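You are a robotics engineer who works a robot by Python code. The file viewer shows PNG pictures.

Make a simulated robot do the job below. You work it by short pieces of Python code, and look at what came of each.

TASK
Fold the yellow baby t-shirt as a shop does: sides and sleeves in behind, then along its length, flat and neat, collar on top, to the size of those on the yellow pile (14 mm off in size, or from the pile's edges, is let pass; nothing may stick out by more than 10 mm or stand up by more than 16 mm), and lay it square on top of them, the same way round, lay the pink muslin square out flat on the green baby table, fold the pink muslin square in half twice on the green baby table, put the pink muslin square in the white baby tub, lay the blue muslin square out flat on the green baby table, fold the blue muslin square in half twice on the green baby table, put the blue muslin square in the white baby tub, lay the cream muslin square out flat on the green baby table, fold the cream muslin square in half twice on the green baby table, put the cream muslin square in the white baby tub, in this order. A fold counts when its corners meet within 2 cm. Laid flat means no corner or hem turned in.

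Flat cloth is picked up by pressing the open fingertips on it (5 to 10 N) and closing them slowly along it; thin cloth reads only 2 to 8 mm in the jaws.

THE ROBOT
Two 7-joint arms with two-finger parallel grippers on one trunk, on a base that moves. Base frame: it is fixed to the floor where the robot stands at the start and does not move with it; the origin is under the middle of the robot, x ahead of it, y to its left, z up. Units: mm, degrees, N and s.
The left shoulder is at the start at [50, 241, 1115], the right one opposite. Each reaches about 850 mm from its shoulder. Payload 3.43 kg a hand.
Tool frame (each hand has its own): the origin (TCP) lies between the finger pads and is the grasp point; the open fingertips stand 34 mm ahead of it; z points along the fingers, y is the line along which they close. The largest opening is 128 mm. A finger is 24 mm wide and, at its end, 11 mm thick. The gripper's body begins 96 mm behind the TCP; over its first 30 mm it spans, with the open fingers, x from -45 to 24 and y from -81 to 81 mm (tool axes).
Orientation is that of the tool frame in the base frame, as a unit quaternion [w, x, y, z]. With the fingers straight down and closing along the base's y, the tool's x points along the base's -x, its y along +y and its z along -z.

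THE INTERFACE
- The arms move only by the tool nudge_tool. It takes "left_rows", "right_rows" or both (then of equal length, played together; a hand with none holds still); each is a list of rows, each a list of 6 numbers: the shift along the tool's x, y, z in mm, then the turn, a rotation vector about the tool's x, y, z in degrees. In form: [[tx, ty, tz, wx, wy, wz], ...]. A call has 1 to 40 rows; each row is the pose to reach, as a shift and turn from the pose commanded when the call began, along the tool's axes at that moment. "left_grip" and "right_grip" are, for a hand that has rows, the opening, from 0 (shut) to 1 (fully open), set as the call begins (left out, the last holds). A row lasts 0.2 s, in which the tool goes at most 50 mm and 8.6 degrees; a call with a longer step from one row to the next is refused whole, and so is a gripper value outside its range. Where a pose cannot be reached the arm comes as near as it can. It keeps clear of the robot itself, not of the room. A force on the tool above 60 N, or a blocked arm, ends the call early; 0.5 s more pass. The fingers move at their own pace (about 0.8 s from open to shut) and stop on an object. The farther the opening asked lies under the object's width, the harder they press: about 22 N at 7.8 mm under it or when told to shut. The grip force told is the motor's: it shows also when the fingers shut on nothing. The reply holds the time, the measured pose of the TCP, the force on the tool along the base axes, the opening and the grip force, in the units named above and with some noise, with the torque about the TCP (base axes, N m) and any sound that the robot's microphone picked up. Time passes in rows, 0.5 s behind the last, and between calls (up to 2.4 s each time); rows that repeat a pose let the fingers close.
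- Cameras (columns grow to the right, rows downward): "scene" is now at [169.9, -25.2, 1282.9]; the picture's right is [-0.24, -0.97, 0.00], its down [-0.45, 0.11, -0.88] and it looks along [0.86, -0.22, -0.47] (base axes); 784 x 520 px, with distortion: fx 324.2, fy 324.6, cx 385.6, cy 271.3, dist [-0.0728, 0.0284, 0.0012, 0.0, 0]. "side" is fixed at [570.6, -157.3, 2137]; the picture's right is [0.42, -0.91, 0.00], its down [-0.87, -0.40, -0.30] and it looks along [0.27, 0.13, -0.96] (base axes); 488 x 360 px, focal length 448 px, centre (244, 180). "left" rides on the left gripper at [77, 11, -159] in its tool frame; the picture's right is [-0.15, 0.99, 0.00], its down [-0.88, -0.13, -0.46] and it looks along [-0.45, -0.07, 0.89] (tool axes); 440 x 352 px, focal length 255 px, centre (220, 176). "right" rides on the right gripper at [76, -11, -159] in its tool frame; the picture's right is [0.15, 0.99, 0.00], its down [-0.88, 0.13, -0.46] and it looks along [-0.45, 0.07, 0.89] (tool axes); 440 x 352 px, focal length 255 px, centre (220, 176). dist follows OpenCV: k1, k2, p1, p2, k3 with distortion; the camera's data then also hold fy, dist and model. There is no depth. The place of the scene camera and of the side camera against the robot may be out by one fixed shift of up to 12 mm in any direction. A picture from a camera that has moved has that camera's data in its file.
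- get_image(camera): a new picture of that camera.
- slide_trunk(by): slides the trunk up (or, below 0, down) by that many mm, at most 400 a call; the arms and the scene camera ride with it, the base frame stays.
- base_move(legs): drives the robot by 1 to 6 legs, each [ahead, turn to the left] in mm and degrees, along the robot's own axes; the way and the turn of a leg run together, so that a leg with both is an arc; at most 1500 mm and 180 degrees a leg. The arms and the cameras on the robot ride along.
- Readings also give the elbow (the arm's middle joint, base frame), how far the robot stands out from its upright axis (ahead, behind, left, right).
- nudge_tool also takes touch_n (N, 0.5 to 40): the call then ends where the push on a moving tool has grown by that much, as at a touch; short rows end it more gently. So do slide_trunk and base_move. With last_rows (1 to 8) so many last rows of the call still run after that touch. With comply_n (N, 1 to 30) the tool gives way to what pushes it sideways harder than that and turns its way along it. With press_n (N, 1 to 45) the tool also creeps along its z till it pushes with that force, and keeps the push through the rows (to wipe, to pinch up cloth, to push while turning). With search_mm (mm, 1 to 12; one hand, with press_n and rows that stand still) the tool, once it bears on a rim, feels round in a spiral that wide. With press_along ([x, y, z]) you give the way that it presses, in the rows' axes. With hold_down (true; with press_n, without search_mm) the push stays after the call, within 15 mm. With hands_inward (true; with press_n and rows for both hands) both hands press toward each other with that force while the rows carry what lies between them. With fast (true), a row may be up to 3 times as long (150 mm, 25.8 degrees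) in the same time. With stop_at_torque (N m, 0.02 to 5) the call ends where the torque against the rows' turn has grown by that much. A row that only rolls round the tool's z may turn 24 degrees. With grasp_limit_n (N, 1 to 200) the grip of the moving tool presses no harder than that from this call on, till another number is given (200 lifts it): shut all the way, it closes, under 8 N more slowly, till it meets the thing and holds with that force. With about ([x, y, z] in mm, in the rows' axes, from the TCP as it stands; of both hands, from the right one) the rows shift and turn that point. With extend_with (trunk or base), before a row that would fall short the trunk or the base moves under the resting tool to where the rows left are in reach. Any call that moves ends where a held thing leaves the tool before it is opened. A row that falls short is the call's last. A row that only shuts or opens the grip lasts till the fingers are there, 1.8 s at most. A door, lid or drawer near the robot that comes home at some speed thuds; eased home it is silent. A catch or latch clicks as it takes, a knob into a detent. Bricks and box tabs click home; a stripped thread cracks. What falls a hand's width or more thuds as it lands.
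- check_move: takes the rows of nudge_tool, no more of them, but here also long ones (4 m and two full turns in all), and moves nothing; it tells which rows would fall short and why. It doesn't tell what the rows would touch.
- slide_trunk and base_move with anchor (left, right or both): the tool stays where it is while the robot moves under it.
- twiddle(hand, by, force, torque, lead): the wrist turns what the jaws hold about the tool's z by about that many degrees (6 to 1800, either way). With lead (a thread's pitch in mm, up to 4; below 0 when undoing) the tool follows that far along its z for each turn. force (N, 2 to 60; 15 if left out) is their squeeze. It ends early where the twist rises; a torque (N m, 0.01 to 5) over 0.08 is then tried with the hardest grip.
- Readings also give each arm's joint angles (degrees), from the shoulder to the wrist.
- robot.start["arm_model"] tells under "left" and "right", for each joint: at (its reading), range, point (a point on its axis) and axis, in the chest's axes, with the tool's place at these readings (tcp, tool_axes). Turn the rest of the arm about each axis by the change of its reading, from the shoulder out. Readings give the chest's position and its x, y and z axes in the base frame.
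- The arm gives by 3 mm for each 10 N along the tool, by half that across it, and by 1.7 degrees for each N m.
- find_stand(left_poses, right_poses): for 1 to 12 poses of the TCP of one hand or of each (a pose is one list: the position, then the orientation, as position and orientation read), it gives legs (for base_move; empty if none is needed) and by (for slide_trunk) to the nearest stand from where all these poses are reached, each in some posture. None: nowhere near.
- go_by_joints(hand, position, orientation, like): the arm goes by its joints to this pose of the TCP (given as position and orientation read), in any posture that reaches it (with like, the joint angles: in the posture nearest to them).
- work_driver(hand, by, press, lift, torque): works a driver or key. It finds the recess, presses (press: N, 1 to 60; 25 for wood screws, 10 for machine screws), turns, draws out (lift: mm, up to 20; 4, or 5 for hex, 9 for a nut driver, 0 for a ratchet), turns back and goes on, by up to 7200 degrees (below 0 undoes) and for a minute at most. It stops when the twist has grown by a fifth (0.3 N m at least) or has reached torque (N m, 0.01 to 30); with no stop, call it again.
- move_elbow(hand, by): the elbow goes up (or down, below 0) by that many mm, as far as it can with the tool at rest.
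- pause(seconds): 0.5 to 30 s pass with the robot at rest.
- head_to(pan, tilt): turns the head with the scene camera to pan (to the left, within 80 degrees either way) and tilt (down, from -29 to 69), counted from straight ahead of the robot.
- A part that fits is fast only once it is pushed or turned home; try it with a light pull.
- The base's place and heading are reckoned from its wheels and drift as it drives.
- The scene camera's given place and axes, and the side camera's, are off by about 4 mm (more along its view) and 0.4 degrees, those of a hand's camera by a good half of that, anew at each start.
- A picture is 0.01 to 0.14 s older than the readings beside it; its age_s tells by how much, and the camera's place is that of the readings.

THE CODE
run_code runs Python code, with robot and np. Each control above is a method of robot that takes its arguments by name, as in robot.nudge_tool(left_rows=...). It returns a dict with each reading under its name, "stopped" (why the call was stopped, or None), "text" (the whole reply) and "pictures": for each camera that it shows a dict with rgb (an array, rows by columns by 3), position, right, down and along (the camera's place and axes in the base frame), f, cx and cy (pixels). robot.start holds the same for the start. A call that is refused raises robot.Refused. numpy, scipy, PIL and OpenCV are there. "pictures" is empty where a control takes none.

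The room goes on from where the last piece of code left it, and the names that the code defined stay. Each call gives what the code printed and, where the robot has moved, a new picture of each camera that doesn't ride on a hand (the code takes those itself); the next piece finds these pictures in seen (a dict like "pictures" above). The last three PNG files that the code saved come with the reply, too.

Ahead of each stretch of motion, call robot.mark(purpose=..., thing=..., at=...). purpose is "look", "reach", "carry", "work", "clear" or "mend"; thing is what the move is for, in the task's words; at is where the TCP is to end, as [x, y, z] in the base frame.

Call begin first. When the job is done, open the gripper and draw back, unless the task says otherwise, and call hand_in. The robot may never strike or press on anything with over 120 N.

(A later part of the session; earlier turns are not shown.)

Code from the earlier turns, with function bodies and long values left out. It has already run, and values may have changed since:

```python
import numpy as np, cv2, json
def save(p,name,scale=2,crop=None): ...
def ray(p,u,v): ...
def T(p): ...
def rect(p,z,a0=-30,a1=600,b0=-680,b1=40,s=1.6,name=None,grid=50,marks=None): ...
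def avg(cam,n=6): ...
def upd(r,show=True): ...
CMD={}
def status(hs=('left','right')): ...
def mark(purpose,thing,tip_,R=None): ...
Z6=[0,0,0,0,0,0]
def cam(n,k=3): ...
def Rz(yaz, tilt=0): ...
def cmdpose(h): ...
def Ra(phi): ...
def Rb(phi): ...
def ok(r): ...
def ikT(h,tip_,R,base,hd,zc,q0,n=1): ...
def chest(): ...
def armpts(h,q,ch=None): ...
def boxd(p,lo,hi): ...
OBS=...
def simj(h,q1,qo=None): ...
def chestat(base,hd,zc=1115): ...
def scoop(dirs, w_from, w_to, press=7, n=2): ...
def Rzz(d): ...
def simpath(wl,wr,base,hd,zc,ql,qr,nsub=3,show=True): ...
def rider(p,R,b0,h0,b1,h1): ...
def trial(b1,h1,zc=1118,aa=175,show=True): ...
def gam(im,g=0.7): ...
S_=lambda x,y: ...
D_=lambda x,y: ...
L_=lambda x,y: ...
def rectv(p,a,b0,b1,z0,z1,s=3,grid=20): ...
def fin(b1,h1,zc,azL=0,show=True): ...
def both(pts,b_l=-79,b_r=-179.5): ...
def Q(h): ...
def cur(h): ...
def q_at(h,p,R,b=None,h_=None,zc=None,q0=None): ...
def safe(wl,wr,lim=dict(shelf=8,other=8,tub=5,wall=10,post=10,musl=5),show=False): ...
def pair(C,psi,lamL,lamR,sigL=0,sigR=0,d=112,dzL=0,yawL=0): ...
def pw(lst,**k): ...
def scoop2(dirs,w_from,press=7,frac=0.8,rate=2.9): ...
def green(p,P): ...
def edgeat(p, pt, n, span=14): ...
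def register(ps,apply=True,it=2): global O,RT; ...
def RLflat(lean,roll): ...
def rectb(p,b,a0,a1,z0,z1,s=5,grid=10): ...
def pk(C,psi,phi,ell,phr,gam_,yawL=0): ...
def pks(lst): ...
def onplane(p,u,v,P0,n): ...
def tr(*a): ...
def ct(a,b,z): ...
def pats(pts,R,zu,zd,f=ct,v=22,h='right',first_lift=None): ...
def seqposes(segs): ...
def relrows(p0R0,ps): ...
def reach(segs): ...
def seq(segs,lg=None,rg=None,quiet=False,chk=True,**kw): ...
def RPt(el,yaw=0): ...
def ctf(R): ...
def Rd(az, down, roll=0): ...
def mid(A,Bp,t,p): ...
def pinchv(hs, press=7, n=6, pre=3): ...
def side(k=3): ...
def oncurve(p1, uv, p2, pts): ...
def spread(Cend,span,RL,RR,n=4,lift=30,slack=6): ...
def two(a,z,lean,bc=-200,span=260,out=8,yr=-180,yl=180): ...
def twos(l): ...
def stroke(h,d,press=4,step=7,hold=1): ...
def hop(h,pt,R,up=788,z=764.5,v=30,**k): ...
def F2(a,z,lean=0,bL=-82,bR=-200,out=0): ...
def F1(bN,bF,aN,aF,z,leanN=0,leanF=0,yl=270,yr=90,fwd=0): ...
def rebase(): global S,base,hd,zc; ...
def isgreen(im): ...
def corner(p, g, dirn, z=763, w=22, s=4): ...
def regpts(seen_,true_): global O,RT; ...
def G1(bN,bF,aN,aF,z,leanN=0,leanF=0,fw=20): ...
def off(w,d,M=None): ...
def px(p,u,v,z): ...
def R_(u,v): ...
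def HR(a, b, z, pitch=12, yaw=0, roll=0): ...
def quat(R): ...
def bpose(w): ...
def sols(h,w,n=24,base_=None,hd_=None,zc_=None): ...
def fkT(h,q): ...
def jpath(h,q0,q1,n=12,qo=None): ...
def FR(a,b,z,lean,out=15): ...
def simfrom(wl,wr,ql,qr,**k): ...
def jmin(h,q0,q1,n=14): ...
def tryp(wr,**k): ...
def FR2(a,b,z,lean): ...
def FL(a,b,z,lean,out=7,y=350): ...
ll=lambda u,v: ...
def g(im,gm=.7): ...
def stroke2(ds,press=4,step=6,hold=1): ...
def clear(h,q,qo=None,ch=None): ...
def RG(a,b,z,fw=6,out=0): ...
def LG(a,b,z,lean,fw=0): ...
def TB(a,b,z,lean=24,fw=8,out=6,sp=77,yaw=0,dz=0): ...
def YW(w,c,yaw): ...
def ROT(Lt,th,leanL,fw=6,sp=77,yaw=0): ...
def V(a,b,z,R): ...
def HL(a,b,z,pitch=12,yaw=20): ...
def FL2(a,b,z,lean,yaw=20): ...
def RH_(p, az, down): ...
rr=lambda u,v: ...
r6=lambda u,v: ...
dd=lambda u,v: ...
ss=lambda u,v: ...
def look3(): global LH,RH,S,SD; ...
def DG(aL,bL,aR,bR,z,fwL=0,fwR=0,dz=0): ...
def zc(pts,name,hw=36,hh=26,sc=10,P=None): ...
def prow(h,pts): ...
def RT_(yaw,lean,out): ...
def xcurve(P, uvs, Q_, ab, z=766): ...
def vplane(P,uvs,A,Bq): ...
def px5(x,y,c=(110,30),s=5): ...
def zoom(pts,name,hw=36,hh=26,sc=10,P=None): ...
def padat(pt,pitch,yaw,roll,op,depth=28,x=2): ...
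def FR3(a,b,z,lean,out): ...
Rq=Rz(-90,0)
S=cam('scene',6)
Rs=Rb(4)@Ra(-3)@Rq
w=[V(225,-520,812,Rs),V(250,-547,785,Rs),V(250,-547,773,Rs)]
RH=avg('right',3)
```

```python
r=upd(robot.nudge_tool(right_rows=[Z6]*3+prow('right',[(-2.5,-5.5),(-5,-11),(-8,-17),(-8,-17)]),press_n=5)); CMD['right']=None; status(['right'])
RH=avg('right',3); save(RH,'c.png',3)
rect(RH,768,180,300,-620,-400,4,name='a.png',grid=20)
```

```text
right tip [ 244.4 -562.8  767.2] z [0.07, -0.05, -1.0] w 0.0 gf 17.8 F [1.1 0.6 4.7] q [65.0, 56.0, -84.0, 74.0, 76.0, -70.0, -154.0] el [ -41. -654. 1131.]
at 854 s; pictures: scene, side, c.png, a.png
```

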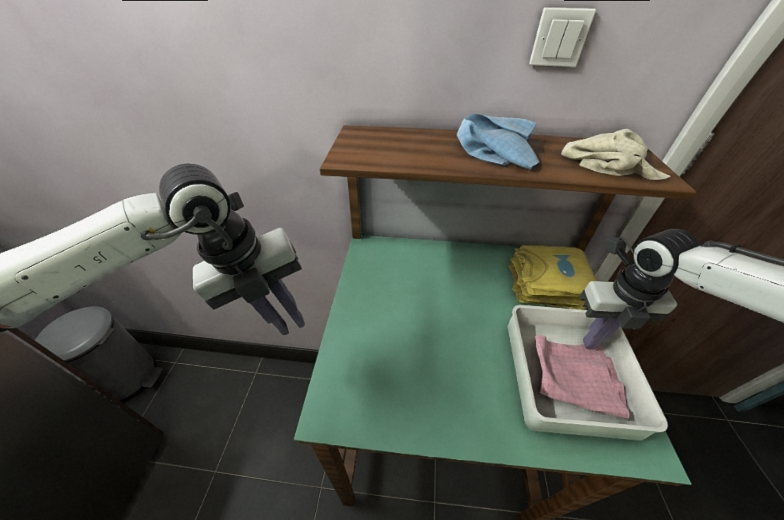

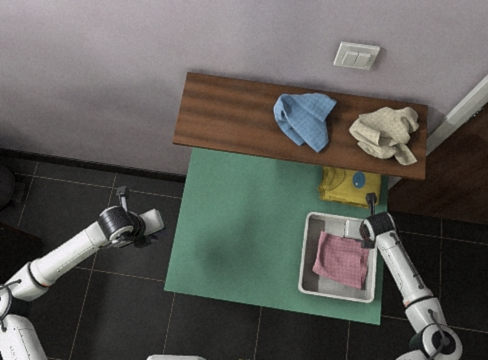

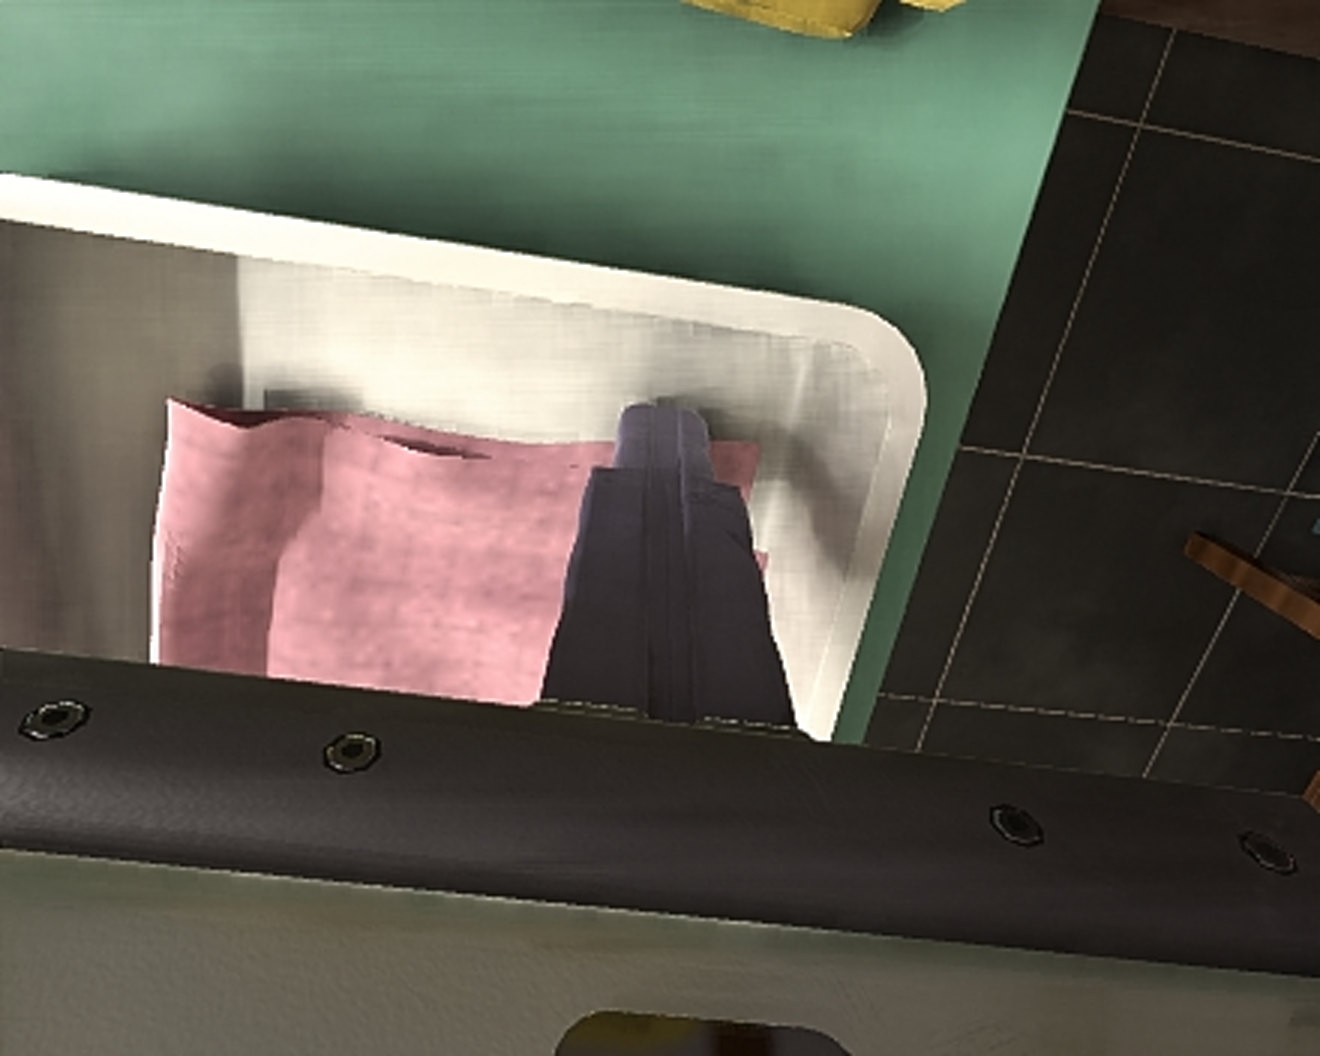

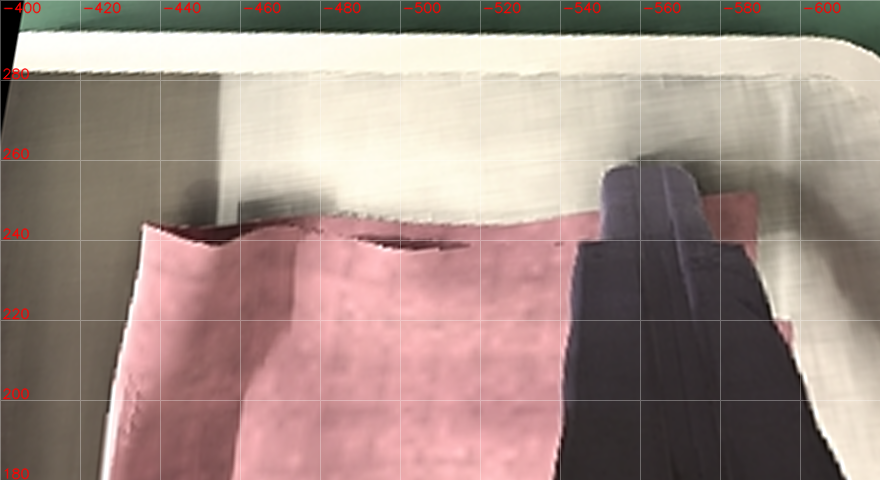

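```python
S=cam('scene',6); SD=side(6)
rect(S,768,40,300,-620,-400,3.5,name='a.png',grid=20)
rect(SD,768,40,300,-620,-400,3.5,name='b.png',grid=20)
save(S,'c.png',8,crop=(510,310,670,440))
```

```text
at 854 s; pictures: a.png, b.png, c.png
```

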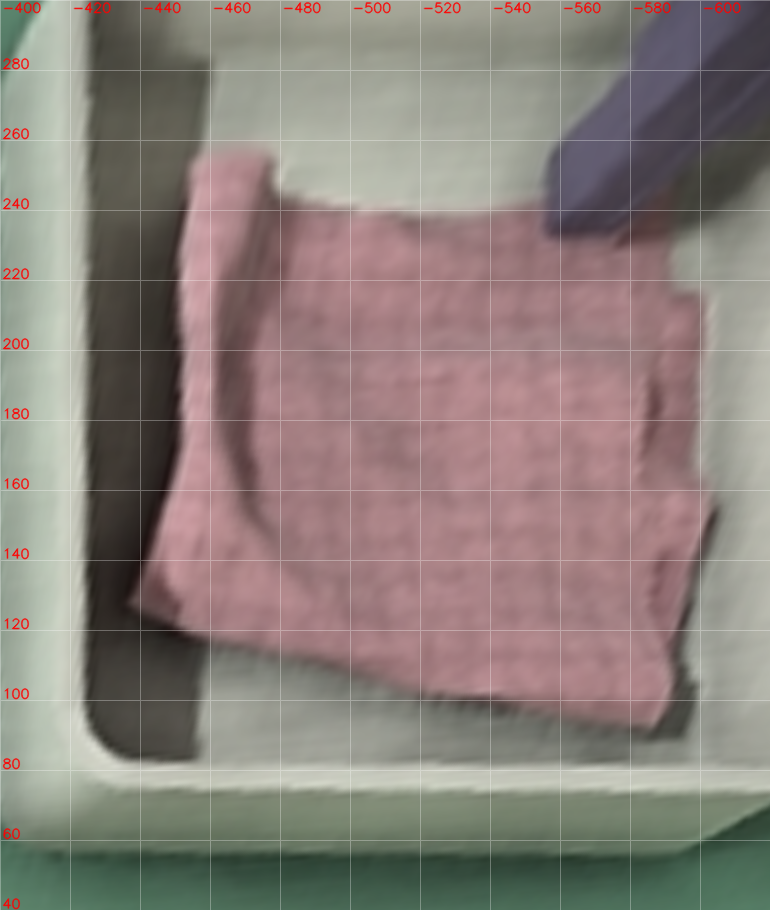

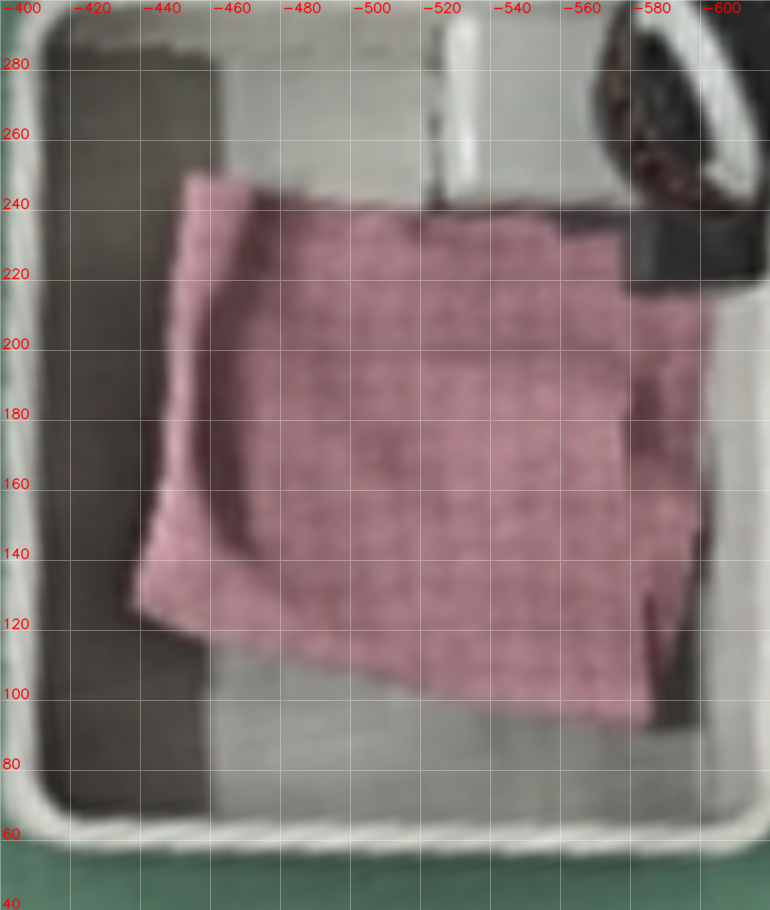

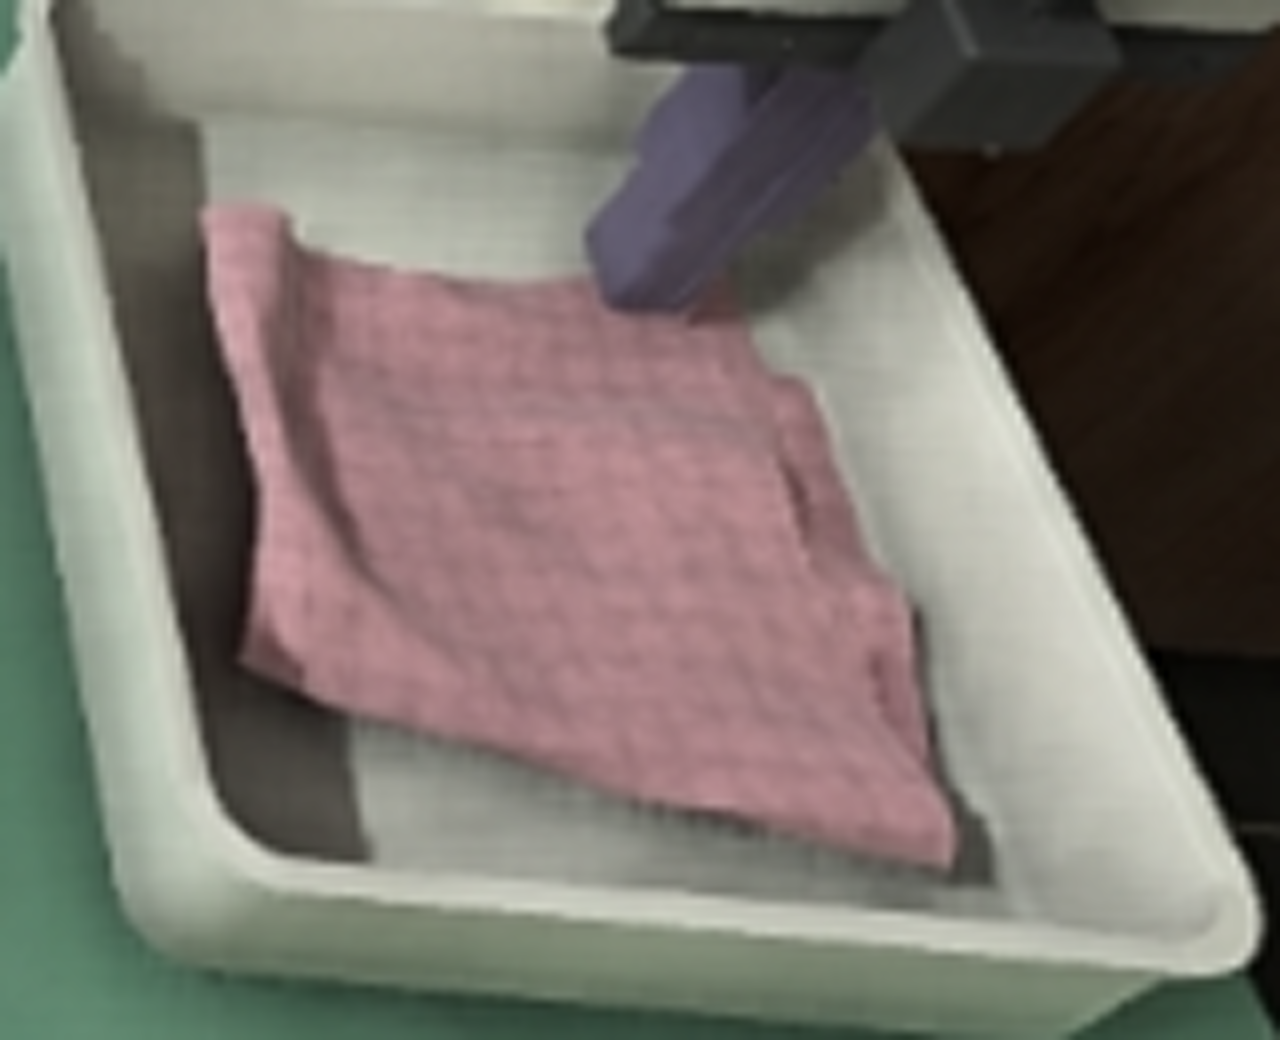

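```python
S=cam('scene',10); SD=side(10)
save(g(S['rgb'][100:185,440:560],0.8),'a.png',10)
save(g(SD['rgb'][80:165,260:350],0.8),'b.png',11)
rect(SD,1074,350,560,-440,-220,4,name='c.png',grid=20)
```

```text
at 854 s; pictures: a.png, b.png, c.png
```

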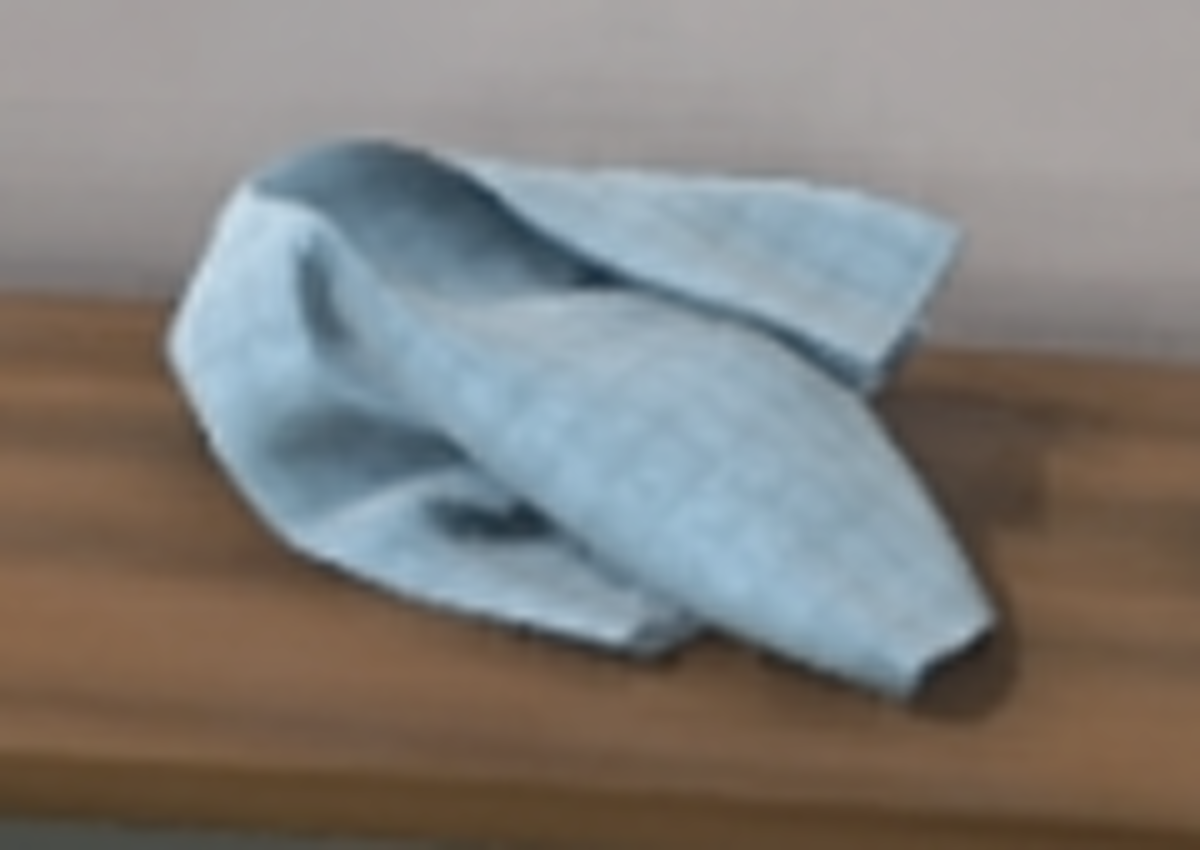

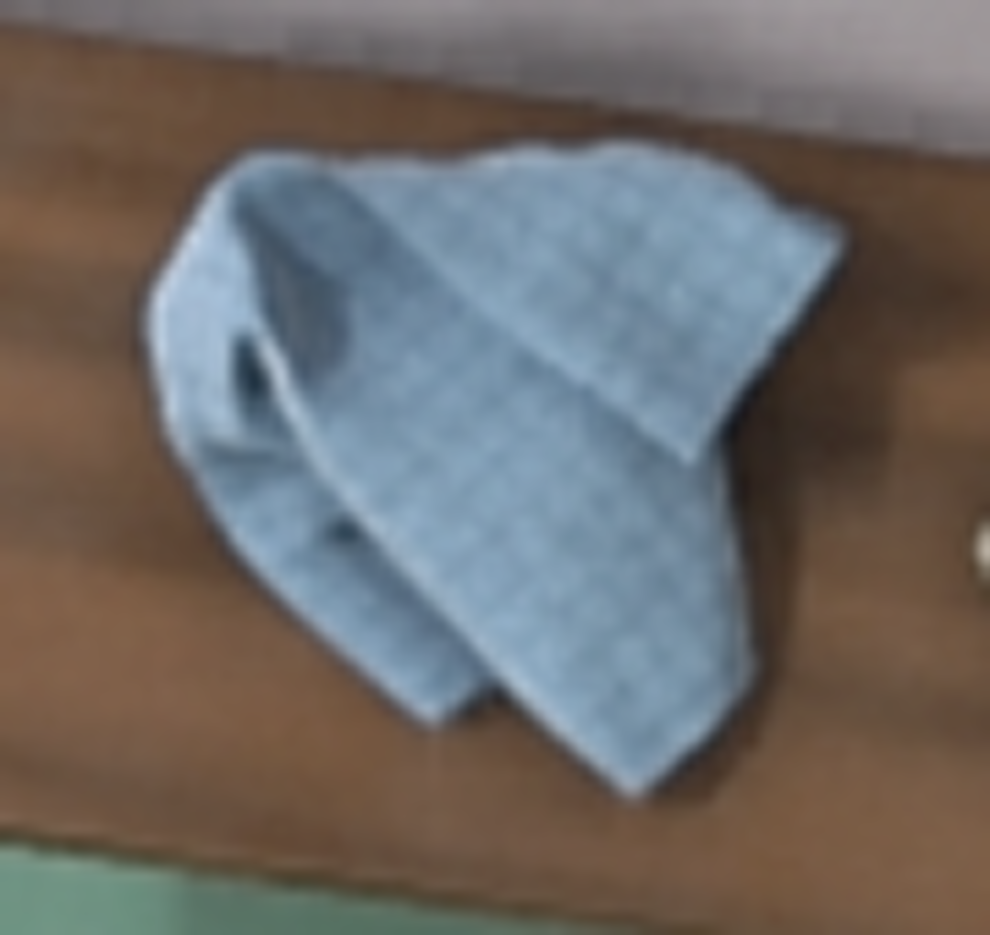

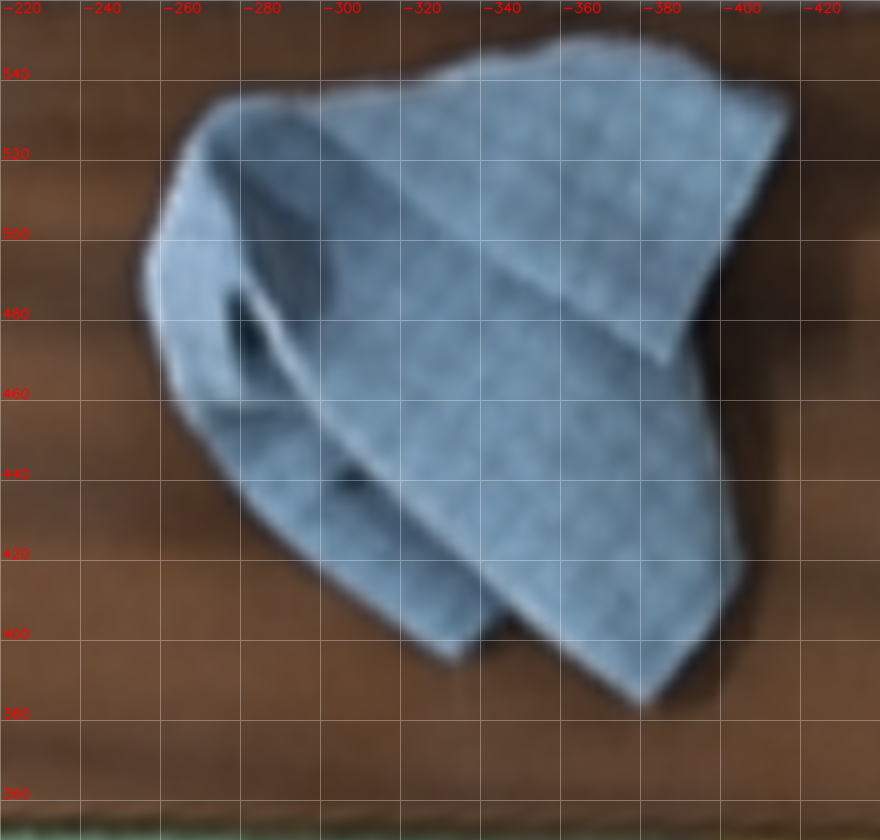

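```python
Rp=Rb(35)@Rz(-90,0)
w1=[V(243,-561,790,Rs),V(225,-545,850,Rs)]
w2=[V(200,-480,980,Rb(15)@Rz(-90,0)),V(235,-410,1100,Rb(28)@Rz(-90,0)),V(300,-372,1135,Rp),V(355,-362,1130,Rp)]
segs=[dict(right=w1,v=22),dict(right=w2,v=45)]
print(reach(segs)); safe(None,w1+w2,show=True)
```

```text
(19, 'every row is in reach')
0 0.0 e 0.0 0.0 [ 81  45 -88 102 -96  75  81] [  66   56  -86   74   77  -69 -153] [48, 86, 5, 3, 222, 309, 82, 461]
0 1.0 e 0.0 0.0 [ 84  45 -92 102 -94  73  81] [  69   57  -87   77   77  -72 -152] [30, 71, 17, 26, 223, 309, 83, 455]
1 1.0 e 0.0 0.0 [ 84  45 -92 102 -94  73  81] [  77   62  -89   88   80  -78 -146] [37, 74, 42, 86, 241, 309, 103, 433]
2 1.0 e 0.0 0.0 [ 84  45 -92 102 -94  73  81] [  94   69  -89  112   82  -84 -131] [140, 147, 158, 126, 304, 309, 197, 382]
3 1.0 e 0.0 0.0 [ 84  45 -92 102 -94  73  81] [ 113   58  -93  113   83  -87 -120] [110, 139, 267, 126, 309, 309, 286, 337]
4 1.0 e 0.0 0.0 [ 84  45 -92 102 -94  73  81] [ 113   48  -93  102   78  -83 -120] [81, 77, 301, 126, 245, 309, 302, 318]
5 1.0 e 0.0 0.0 [ 84  45 -92 102 -94  73  81] [ 109   41  -92   88   76  -80 -126] [51, 23, 301, 126, 190, 309, 295, 323]
{'shelf': 27.0, 'musl': 23.0, 'tub': 5.0, 'table': 3.0, 'wall': 190.0, 'post': 309.0, 'pile': 82.0, 'other': 318.0}
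at 854 s; pictures: scene, side
```

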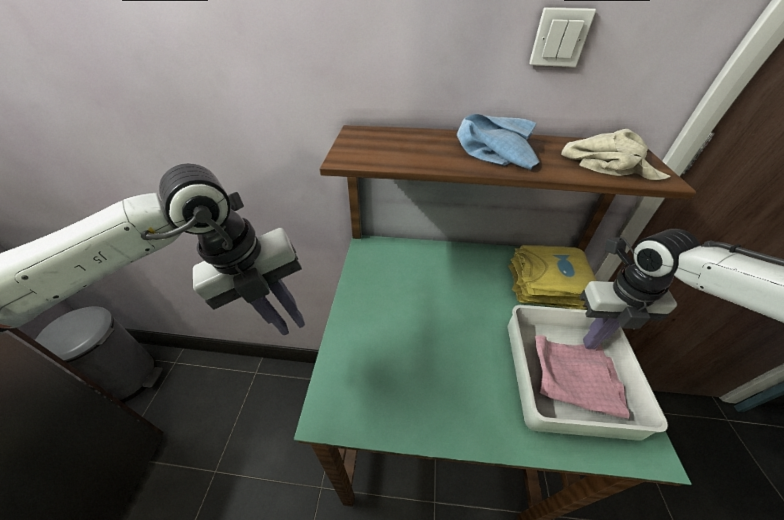

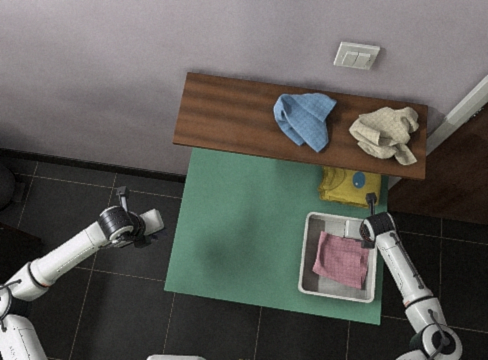

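```python
mark('clear','pink muslin square',w1[-1][0],w1[-1][1])
seq([dict(right=w1,v=24)],quiet=True)
RHp=avg('right',3)
mark('reach','blue muslin square',w2[-1][0],w2[-1][1])
seq([dict(right=w2,v=45)],rg=30)
RH=avg('right',6); save(RH,'a.png',3)
rect(RHp,768,60,300,-620,-400,3.5,name='b.png',grid=20)
```

```text
t 858.0 rows 12
right tip [ 354.4 -360.8 1129.2] z [0.57, 0.0, -0.82] w 30.0 gf 0.1 F [ 0.5 -0.4 -2.3] q [96.0, 39.0, -73.0, 88.0, 66.0, -90.0, -129.0] el [  29. -581. 1241.]
at 858 s; pictures: scene, side, a.png, b.png
```

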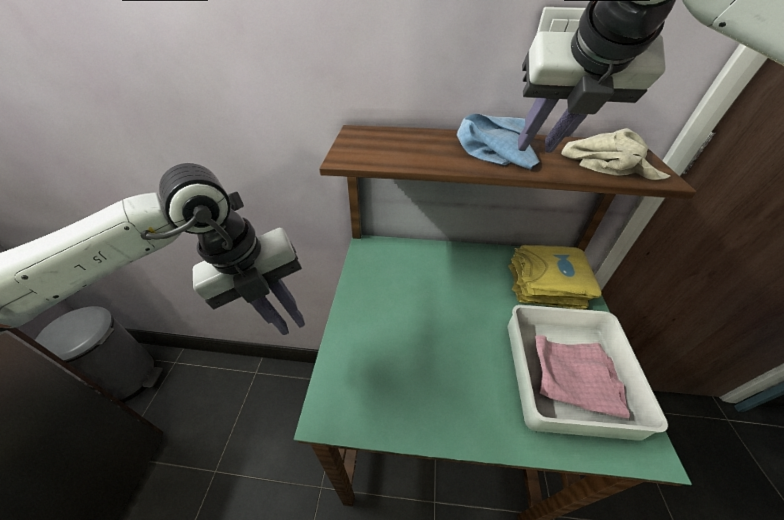

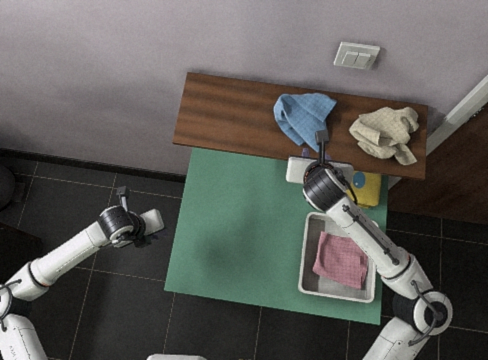

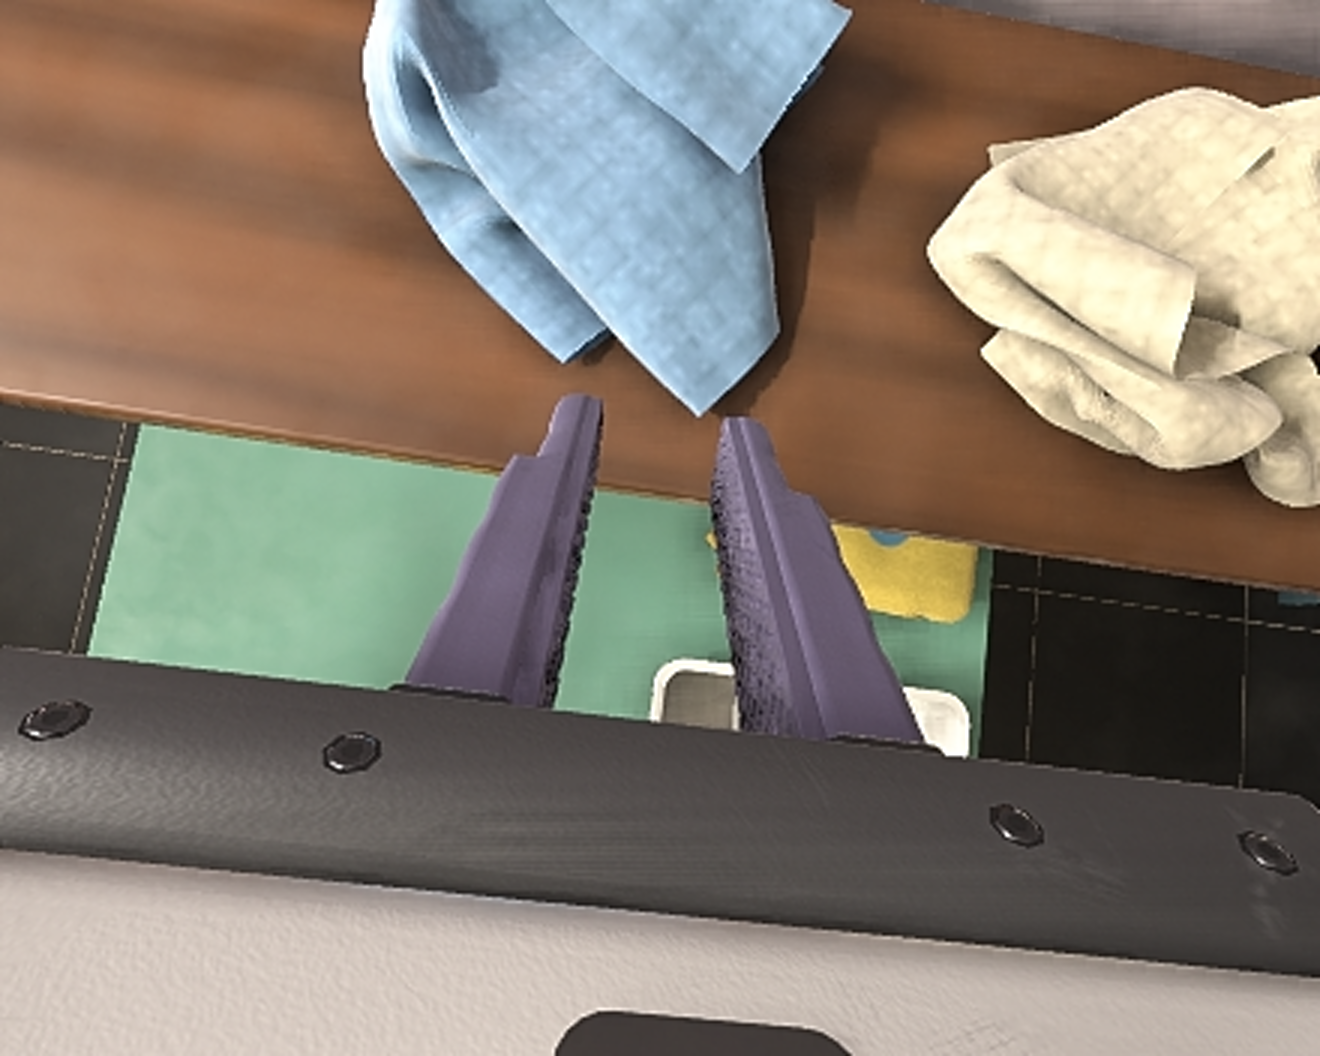

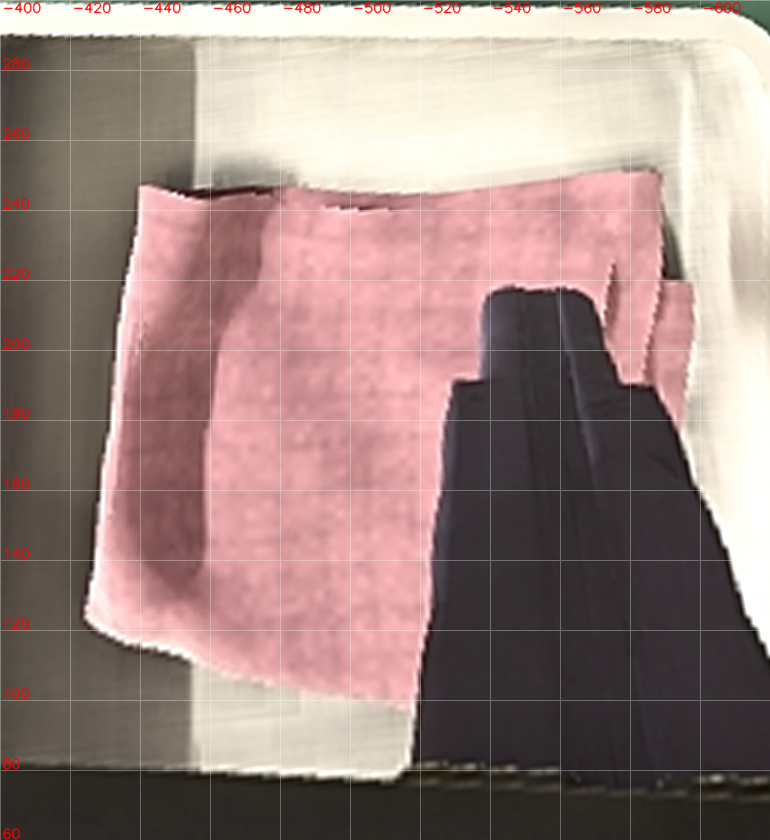

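```python
RH=avg('right',12)
save(RH,'a.png',7,crop=(110,0,300,150))
save(RH,'b.png',16,crop=(165,85,245,145))
save(RH,'c.png',7,crop=(300,20,440,175))
```

```text
at 858 s; pictures: a.png, b.png, c.png
```

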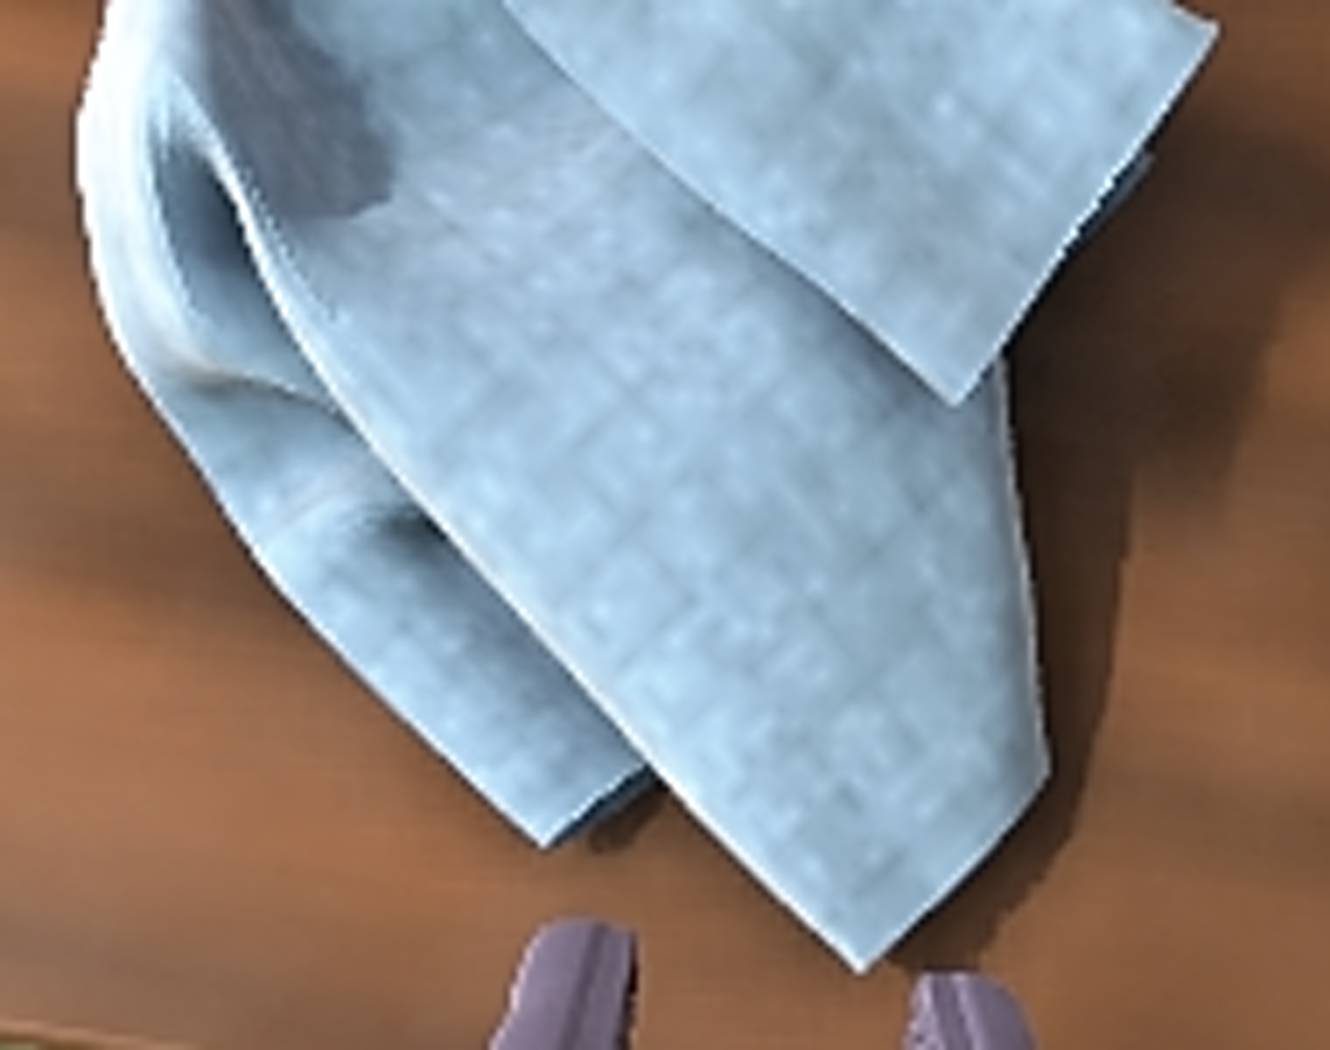

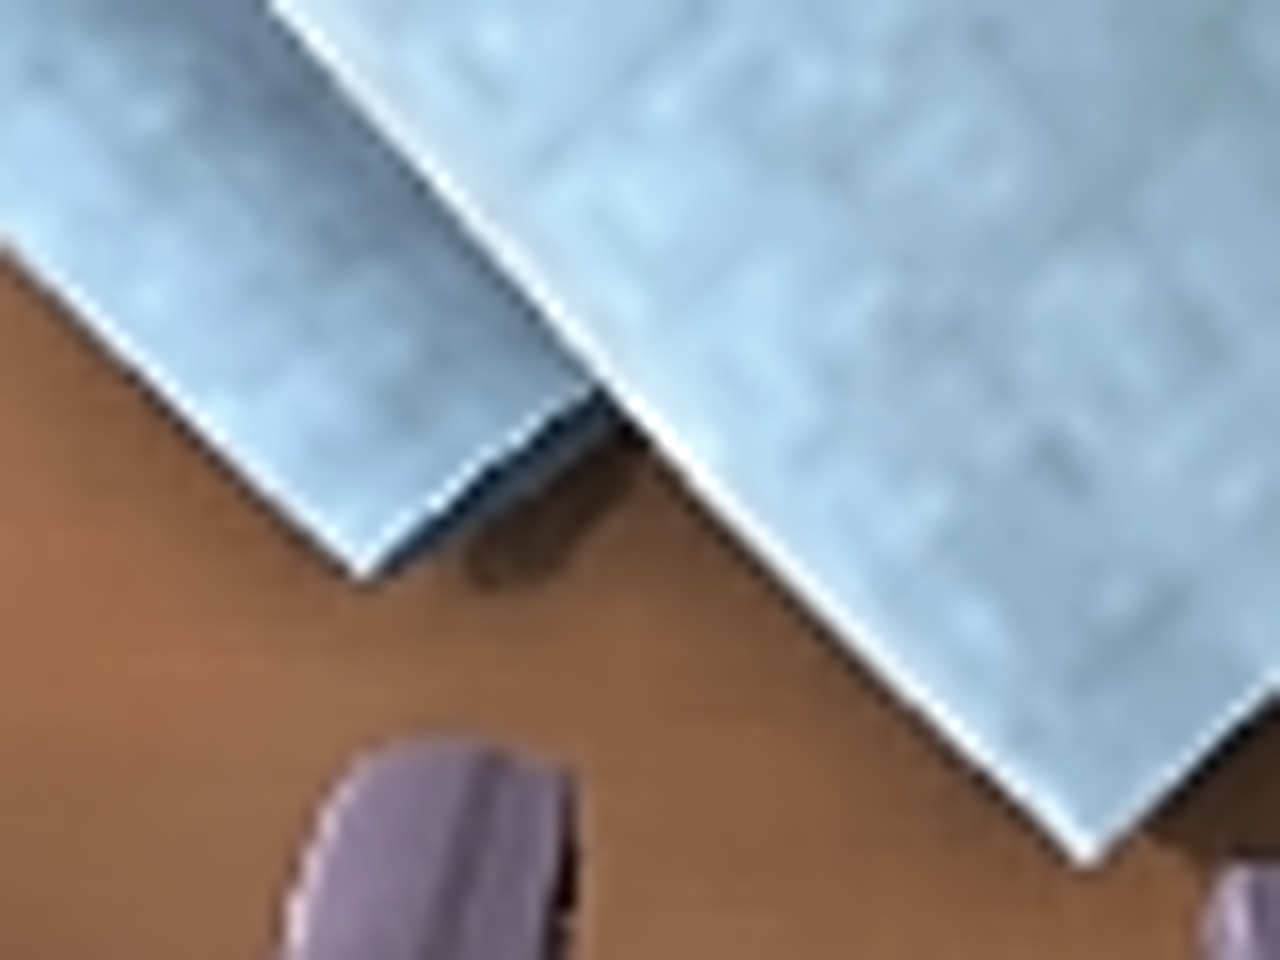

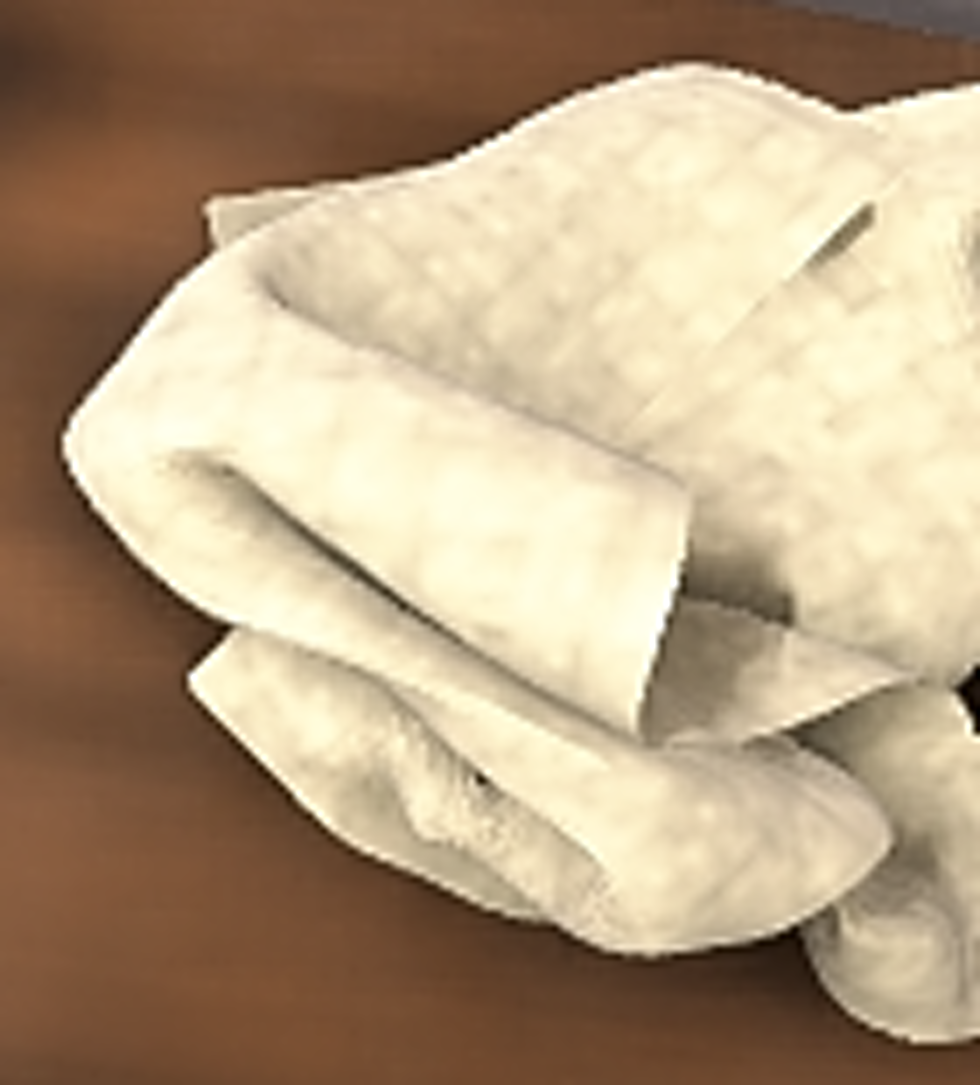

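```python
Sb=S; SDb=SD; RHb=RH
def s_(x,y): return (440+x/10-0.5,100+y/10-0.5)
def d_(x,y): return (260+x/11-0.5,80+y/11-0.5)
def h_(x,y): return (110+x/7-0.5,y/7-0.5)
pts={'flap corner':(s_(872,392),d_(692,465),h_(955,405)),'flap far':(s_(962,230),d_(848,232),h_(1218,25)),'tongue tip':(s_(908,697),d_(635,802),h_(862,972)),'tongue right':(s_(996,622),d_(755,672),h_(1047,770)),'low tip':(s_(635,648),d_(432,728),h_(545,848))}
def tri3(obs):
    A=np.zeros((3,3)); b=np.zeros(3); L=[]
    for p,uv in obs:
        d=np.ravel(ray(p,*uv)); d=d/np.linalg.norm(d); M=np.eye(3)-np.outer(d,d); A+=M; b+=M@np.array(p['position']); L.append((M,np.array(p['position'])))
    X=np.linalg.solve(A,b); return T(X).round(1),[round(float(np.linalg.norm(M@(X-c))),1) for M,c in L]
for k,(s,d,h) in pts.items(): print(k,tri3([(Sb,s),(RHb,h)]),tri3([(Sb,s),(SDb,d),(RHb,h)]))
print(T(RHb['position']))
```

```text
Traceback (most recent call last):
  File "code392", line 11, in <module>
    for k,(s,d,h) in pts.items(): print(k,tri3([(Sb,s),(RHb,h)]),tri3([(Sb,s),(SDb,d),(RHb,h)]))
                                          ~~~~^^^^^^^^^^^^^^^^^^
  File "code392", line 9, in tri3
    d=np.ravel(ray(p,*uv)); d=d/np.linalg.norm(d); M=np.eye(3)-np.outer(d,d); A+=M; b+=M@np.array(p['position']); L.append((M,np.array(p['position'])))
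                                                     ~~~~~~~~~^~~~~~~~~~~~~~
ValueError: operands could not be broadcast together with shapes (3,3) (6,6)
at 858 s; pictures: none, as the robot has not moved
```

```python
def tri3(obs):
    A=np.zeros((3,3)); b=np.zeros(3); L=[]
    for p,uv in obs:
        c,d=ray(p,*uv); d=np.ravel(d); d=d/np.linalg.norm(d); M=np.eye(3)-np.outer(d,d); A+=M; b+=M@np.array(c); L.append((M,np.array(c)))
    X=np.linalg.solve(A,b); return T(X).round(1),[round(float(np.linalg.norm(M@(X-c))),1) for M,c in L]
for k,(s,d,h) in pts.items(): print(k,tri3([(Sb,s),(RHb,h)]),tri3([(Sb,s),(SDb,d),(RHb,h)]))
print(T(RHb['position']))
```

```text
flap corner (array([ 460.1, -377.5, 1100.4]), [1.8, 1.8]) (array([ 458.4, -378.9, 1101. ]), [0.4, 3.5, 3.6])
flap far (array([ 517.7, -406. , 1110.8]), [0.5, 0.5]) (array([ 516.8, -407.6, 1110.9]), [1.4, 3.7, 2.3])
tongue tip (array([ 383.8, -375.3, 1077. ]), [0.6, 0.6]) (array([ 383.5, -376.8, 1076.8]), [1.0, 3.1, 2.2])
tongue right (array([ 420.2, -400.1, 1075. ]), [0.6, 0.6]) (array([ 420.3, -401.7, 1074.5]), [0.9, 3.0, 2.1])
low tip (array([ 394.6, -327.9, 1078.2]), [2.1, 2.1]) (array([ 394. , -329.1, 1078.5]), [0.9, 2.6, 3.3])
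[ 307.6 -349.2 1333. ]
at 858 s; pictures: none, as the robot has not moved
```

```python
print(tri3([(Sb,s_(922,330)),(RHb,h_(1152,160))]))
print(OBS)
def HP2(a,b,z,pitch,yaw,op=24,roll=0):
    # right hand pitched down, closing axis upright; (a,b,z) = tip edge of the lower pad
    R=HR(0,0,0,pitch,yaw,roll)[1]; up=R[:,1]*np.sign(R[2,1]); return (np.array([a,b,z],float)+up*op/2,R)
pg=HP2(457,-405,1101,36,45); gr=HP2(487,-375,1094,36,45)
print(pg[0],gr[0])
w=[mid(cur('right'),pg,0.5,(395,-410,1148)),mid(cur('right'),pg,1,pg[0]+np.array([-18,-18,18])),pg]
print(reach([dict(right=w+[gr],v=35)]))
safe(None,w+[gr],lim=dict(shelf=8,other=8,wall=10),show=True)
```

```text
(array([ 509.9, -402. , 1093.5]), [0.0, 0.0])
{'shelf': ((350, -648, 1048), (560, -6, 1072)), 'musl': ((385, -640, 1070), (560, -255, 1125)), 'tub': ((52, -620, 762), (290, -392, 827)), 'table': ((0, -648, 700), (560, -6, 762)), 'wall': ((555, -3000, 0), (900, 3000, 3000)), 'post': ((530, -45, 762), (560, -6, 1050)), 'pile': ((338, -612, 762), (500, -428, 832))}
[ 462.  -400.  1110.7] [ 492.  -370.  1103.7]
(14, 'every row is in reach')
0 0.0 e 0.0 0.0 [ 79  45 -85 102 -97  77  81] [ 108   41  -90   88   75  -81 -126] [51, 24, 301, 126, 191, 308, 294, 322]
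0 1.0 e 0.0 0.0 [ 84  45 -92 102 -94  73  81] [  98   48  -74   72   88  -74 -128] [62, 10, 320, 126, 146, 308, 302, 440]
1 1.0 e 0.0 0.0 [ 84  45 -92 102 -94  73  81] [  78   44  -46   58   91  -68 -124] [41, 0, 299, 126, 94, 308, 281, 478]
2 1.0 e 0.0 0.0 [ 84  45 -92 102 -94  73  81] [  77   39  -45   53   89  -67 -126] [23, 0, 292, 126, 76, 308, 263, 469]
3 1.0 e 0.0 0.0 [ 84  45 -92 102 -94  73  81] [  81   30  -45   40   86  -65 -131] [16, 0, 303, 126, 46, 308, 259, 462]
{'shelf': 16.0, 'musl': 0.0, 'tub': 292.0, 'table': 126.0, 'wall': 46.0, 'post': 308.0, 'pile': 259.0, 'other': 322.0}
at 858 s; pictures: scene, side
```

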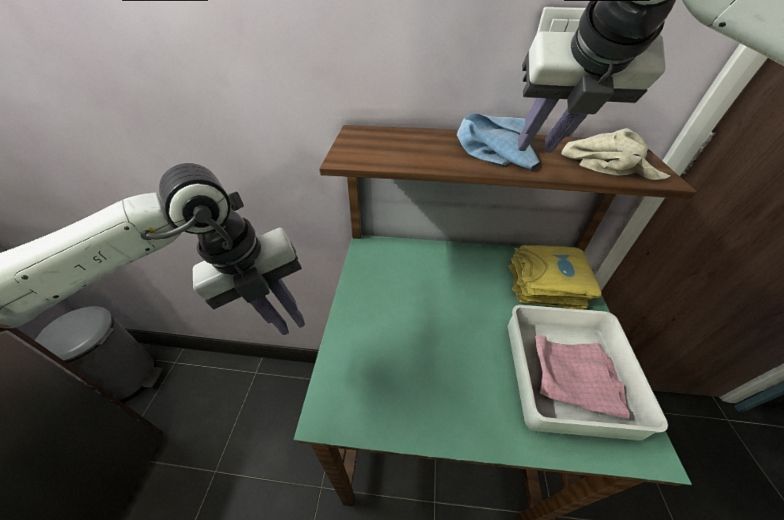

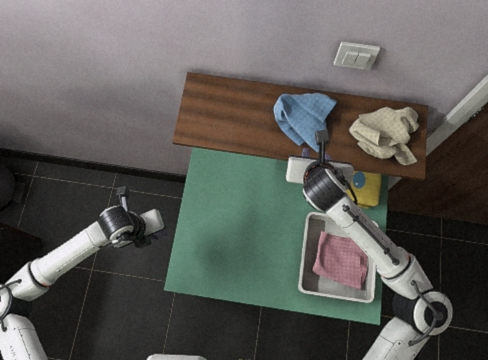

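```python
mark('reach','blue muslin square',gr[0],gr[1])
seq([dict(right=w,v=35)],rg=24)
RH=avg('right',6); S=cam('scene',4); save(RH,'a.png',3); save(g(S['rgb'][90:200,440:620],0.8),'b.png',7)
```

```text
t 861.0 rows 13
right tip [ 462.1 -399.3 1111. ] z [0.57, 0.57, -0.59] w 24.0 gf 0.2 F [ 1.1 -1.8 -2.1] q [80.0, 41.0, -52.0, 53.0, 94.0, -64.0, -126.0] el [  24. -591. 1179.]
at 861 s; pictures: scene, side, a.png, b.png
```

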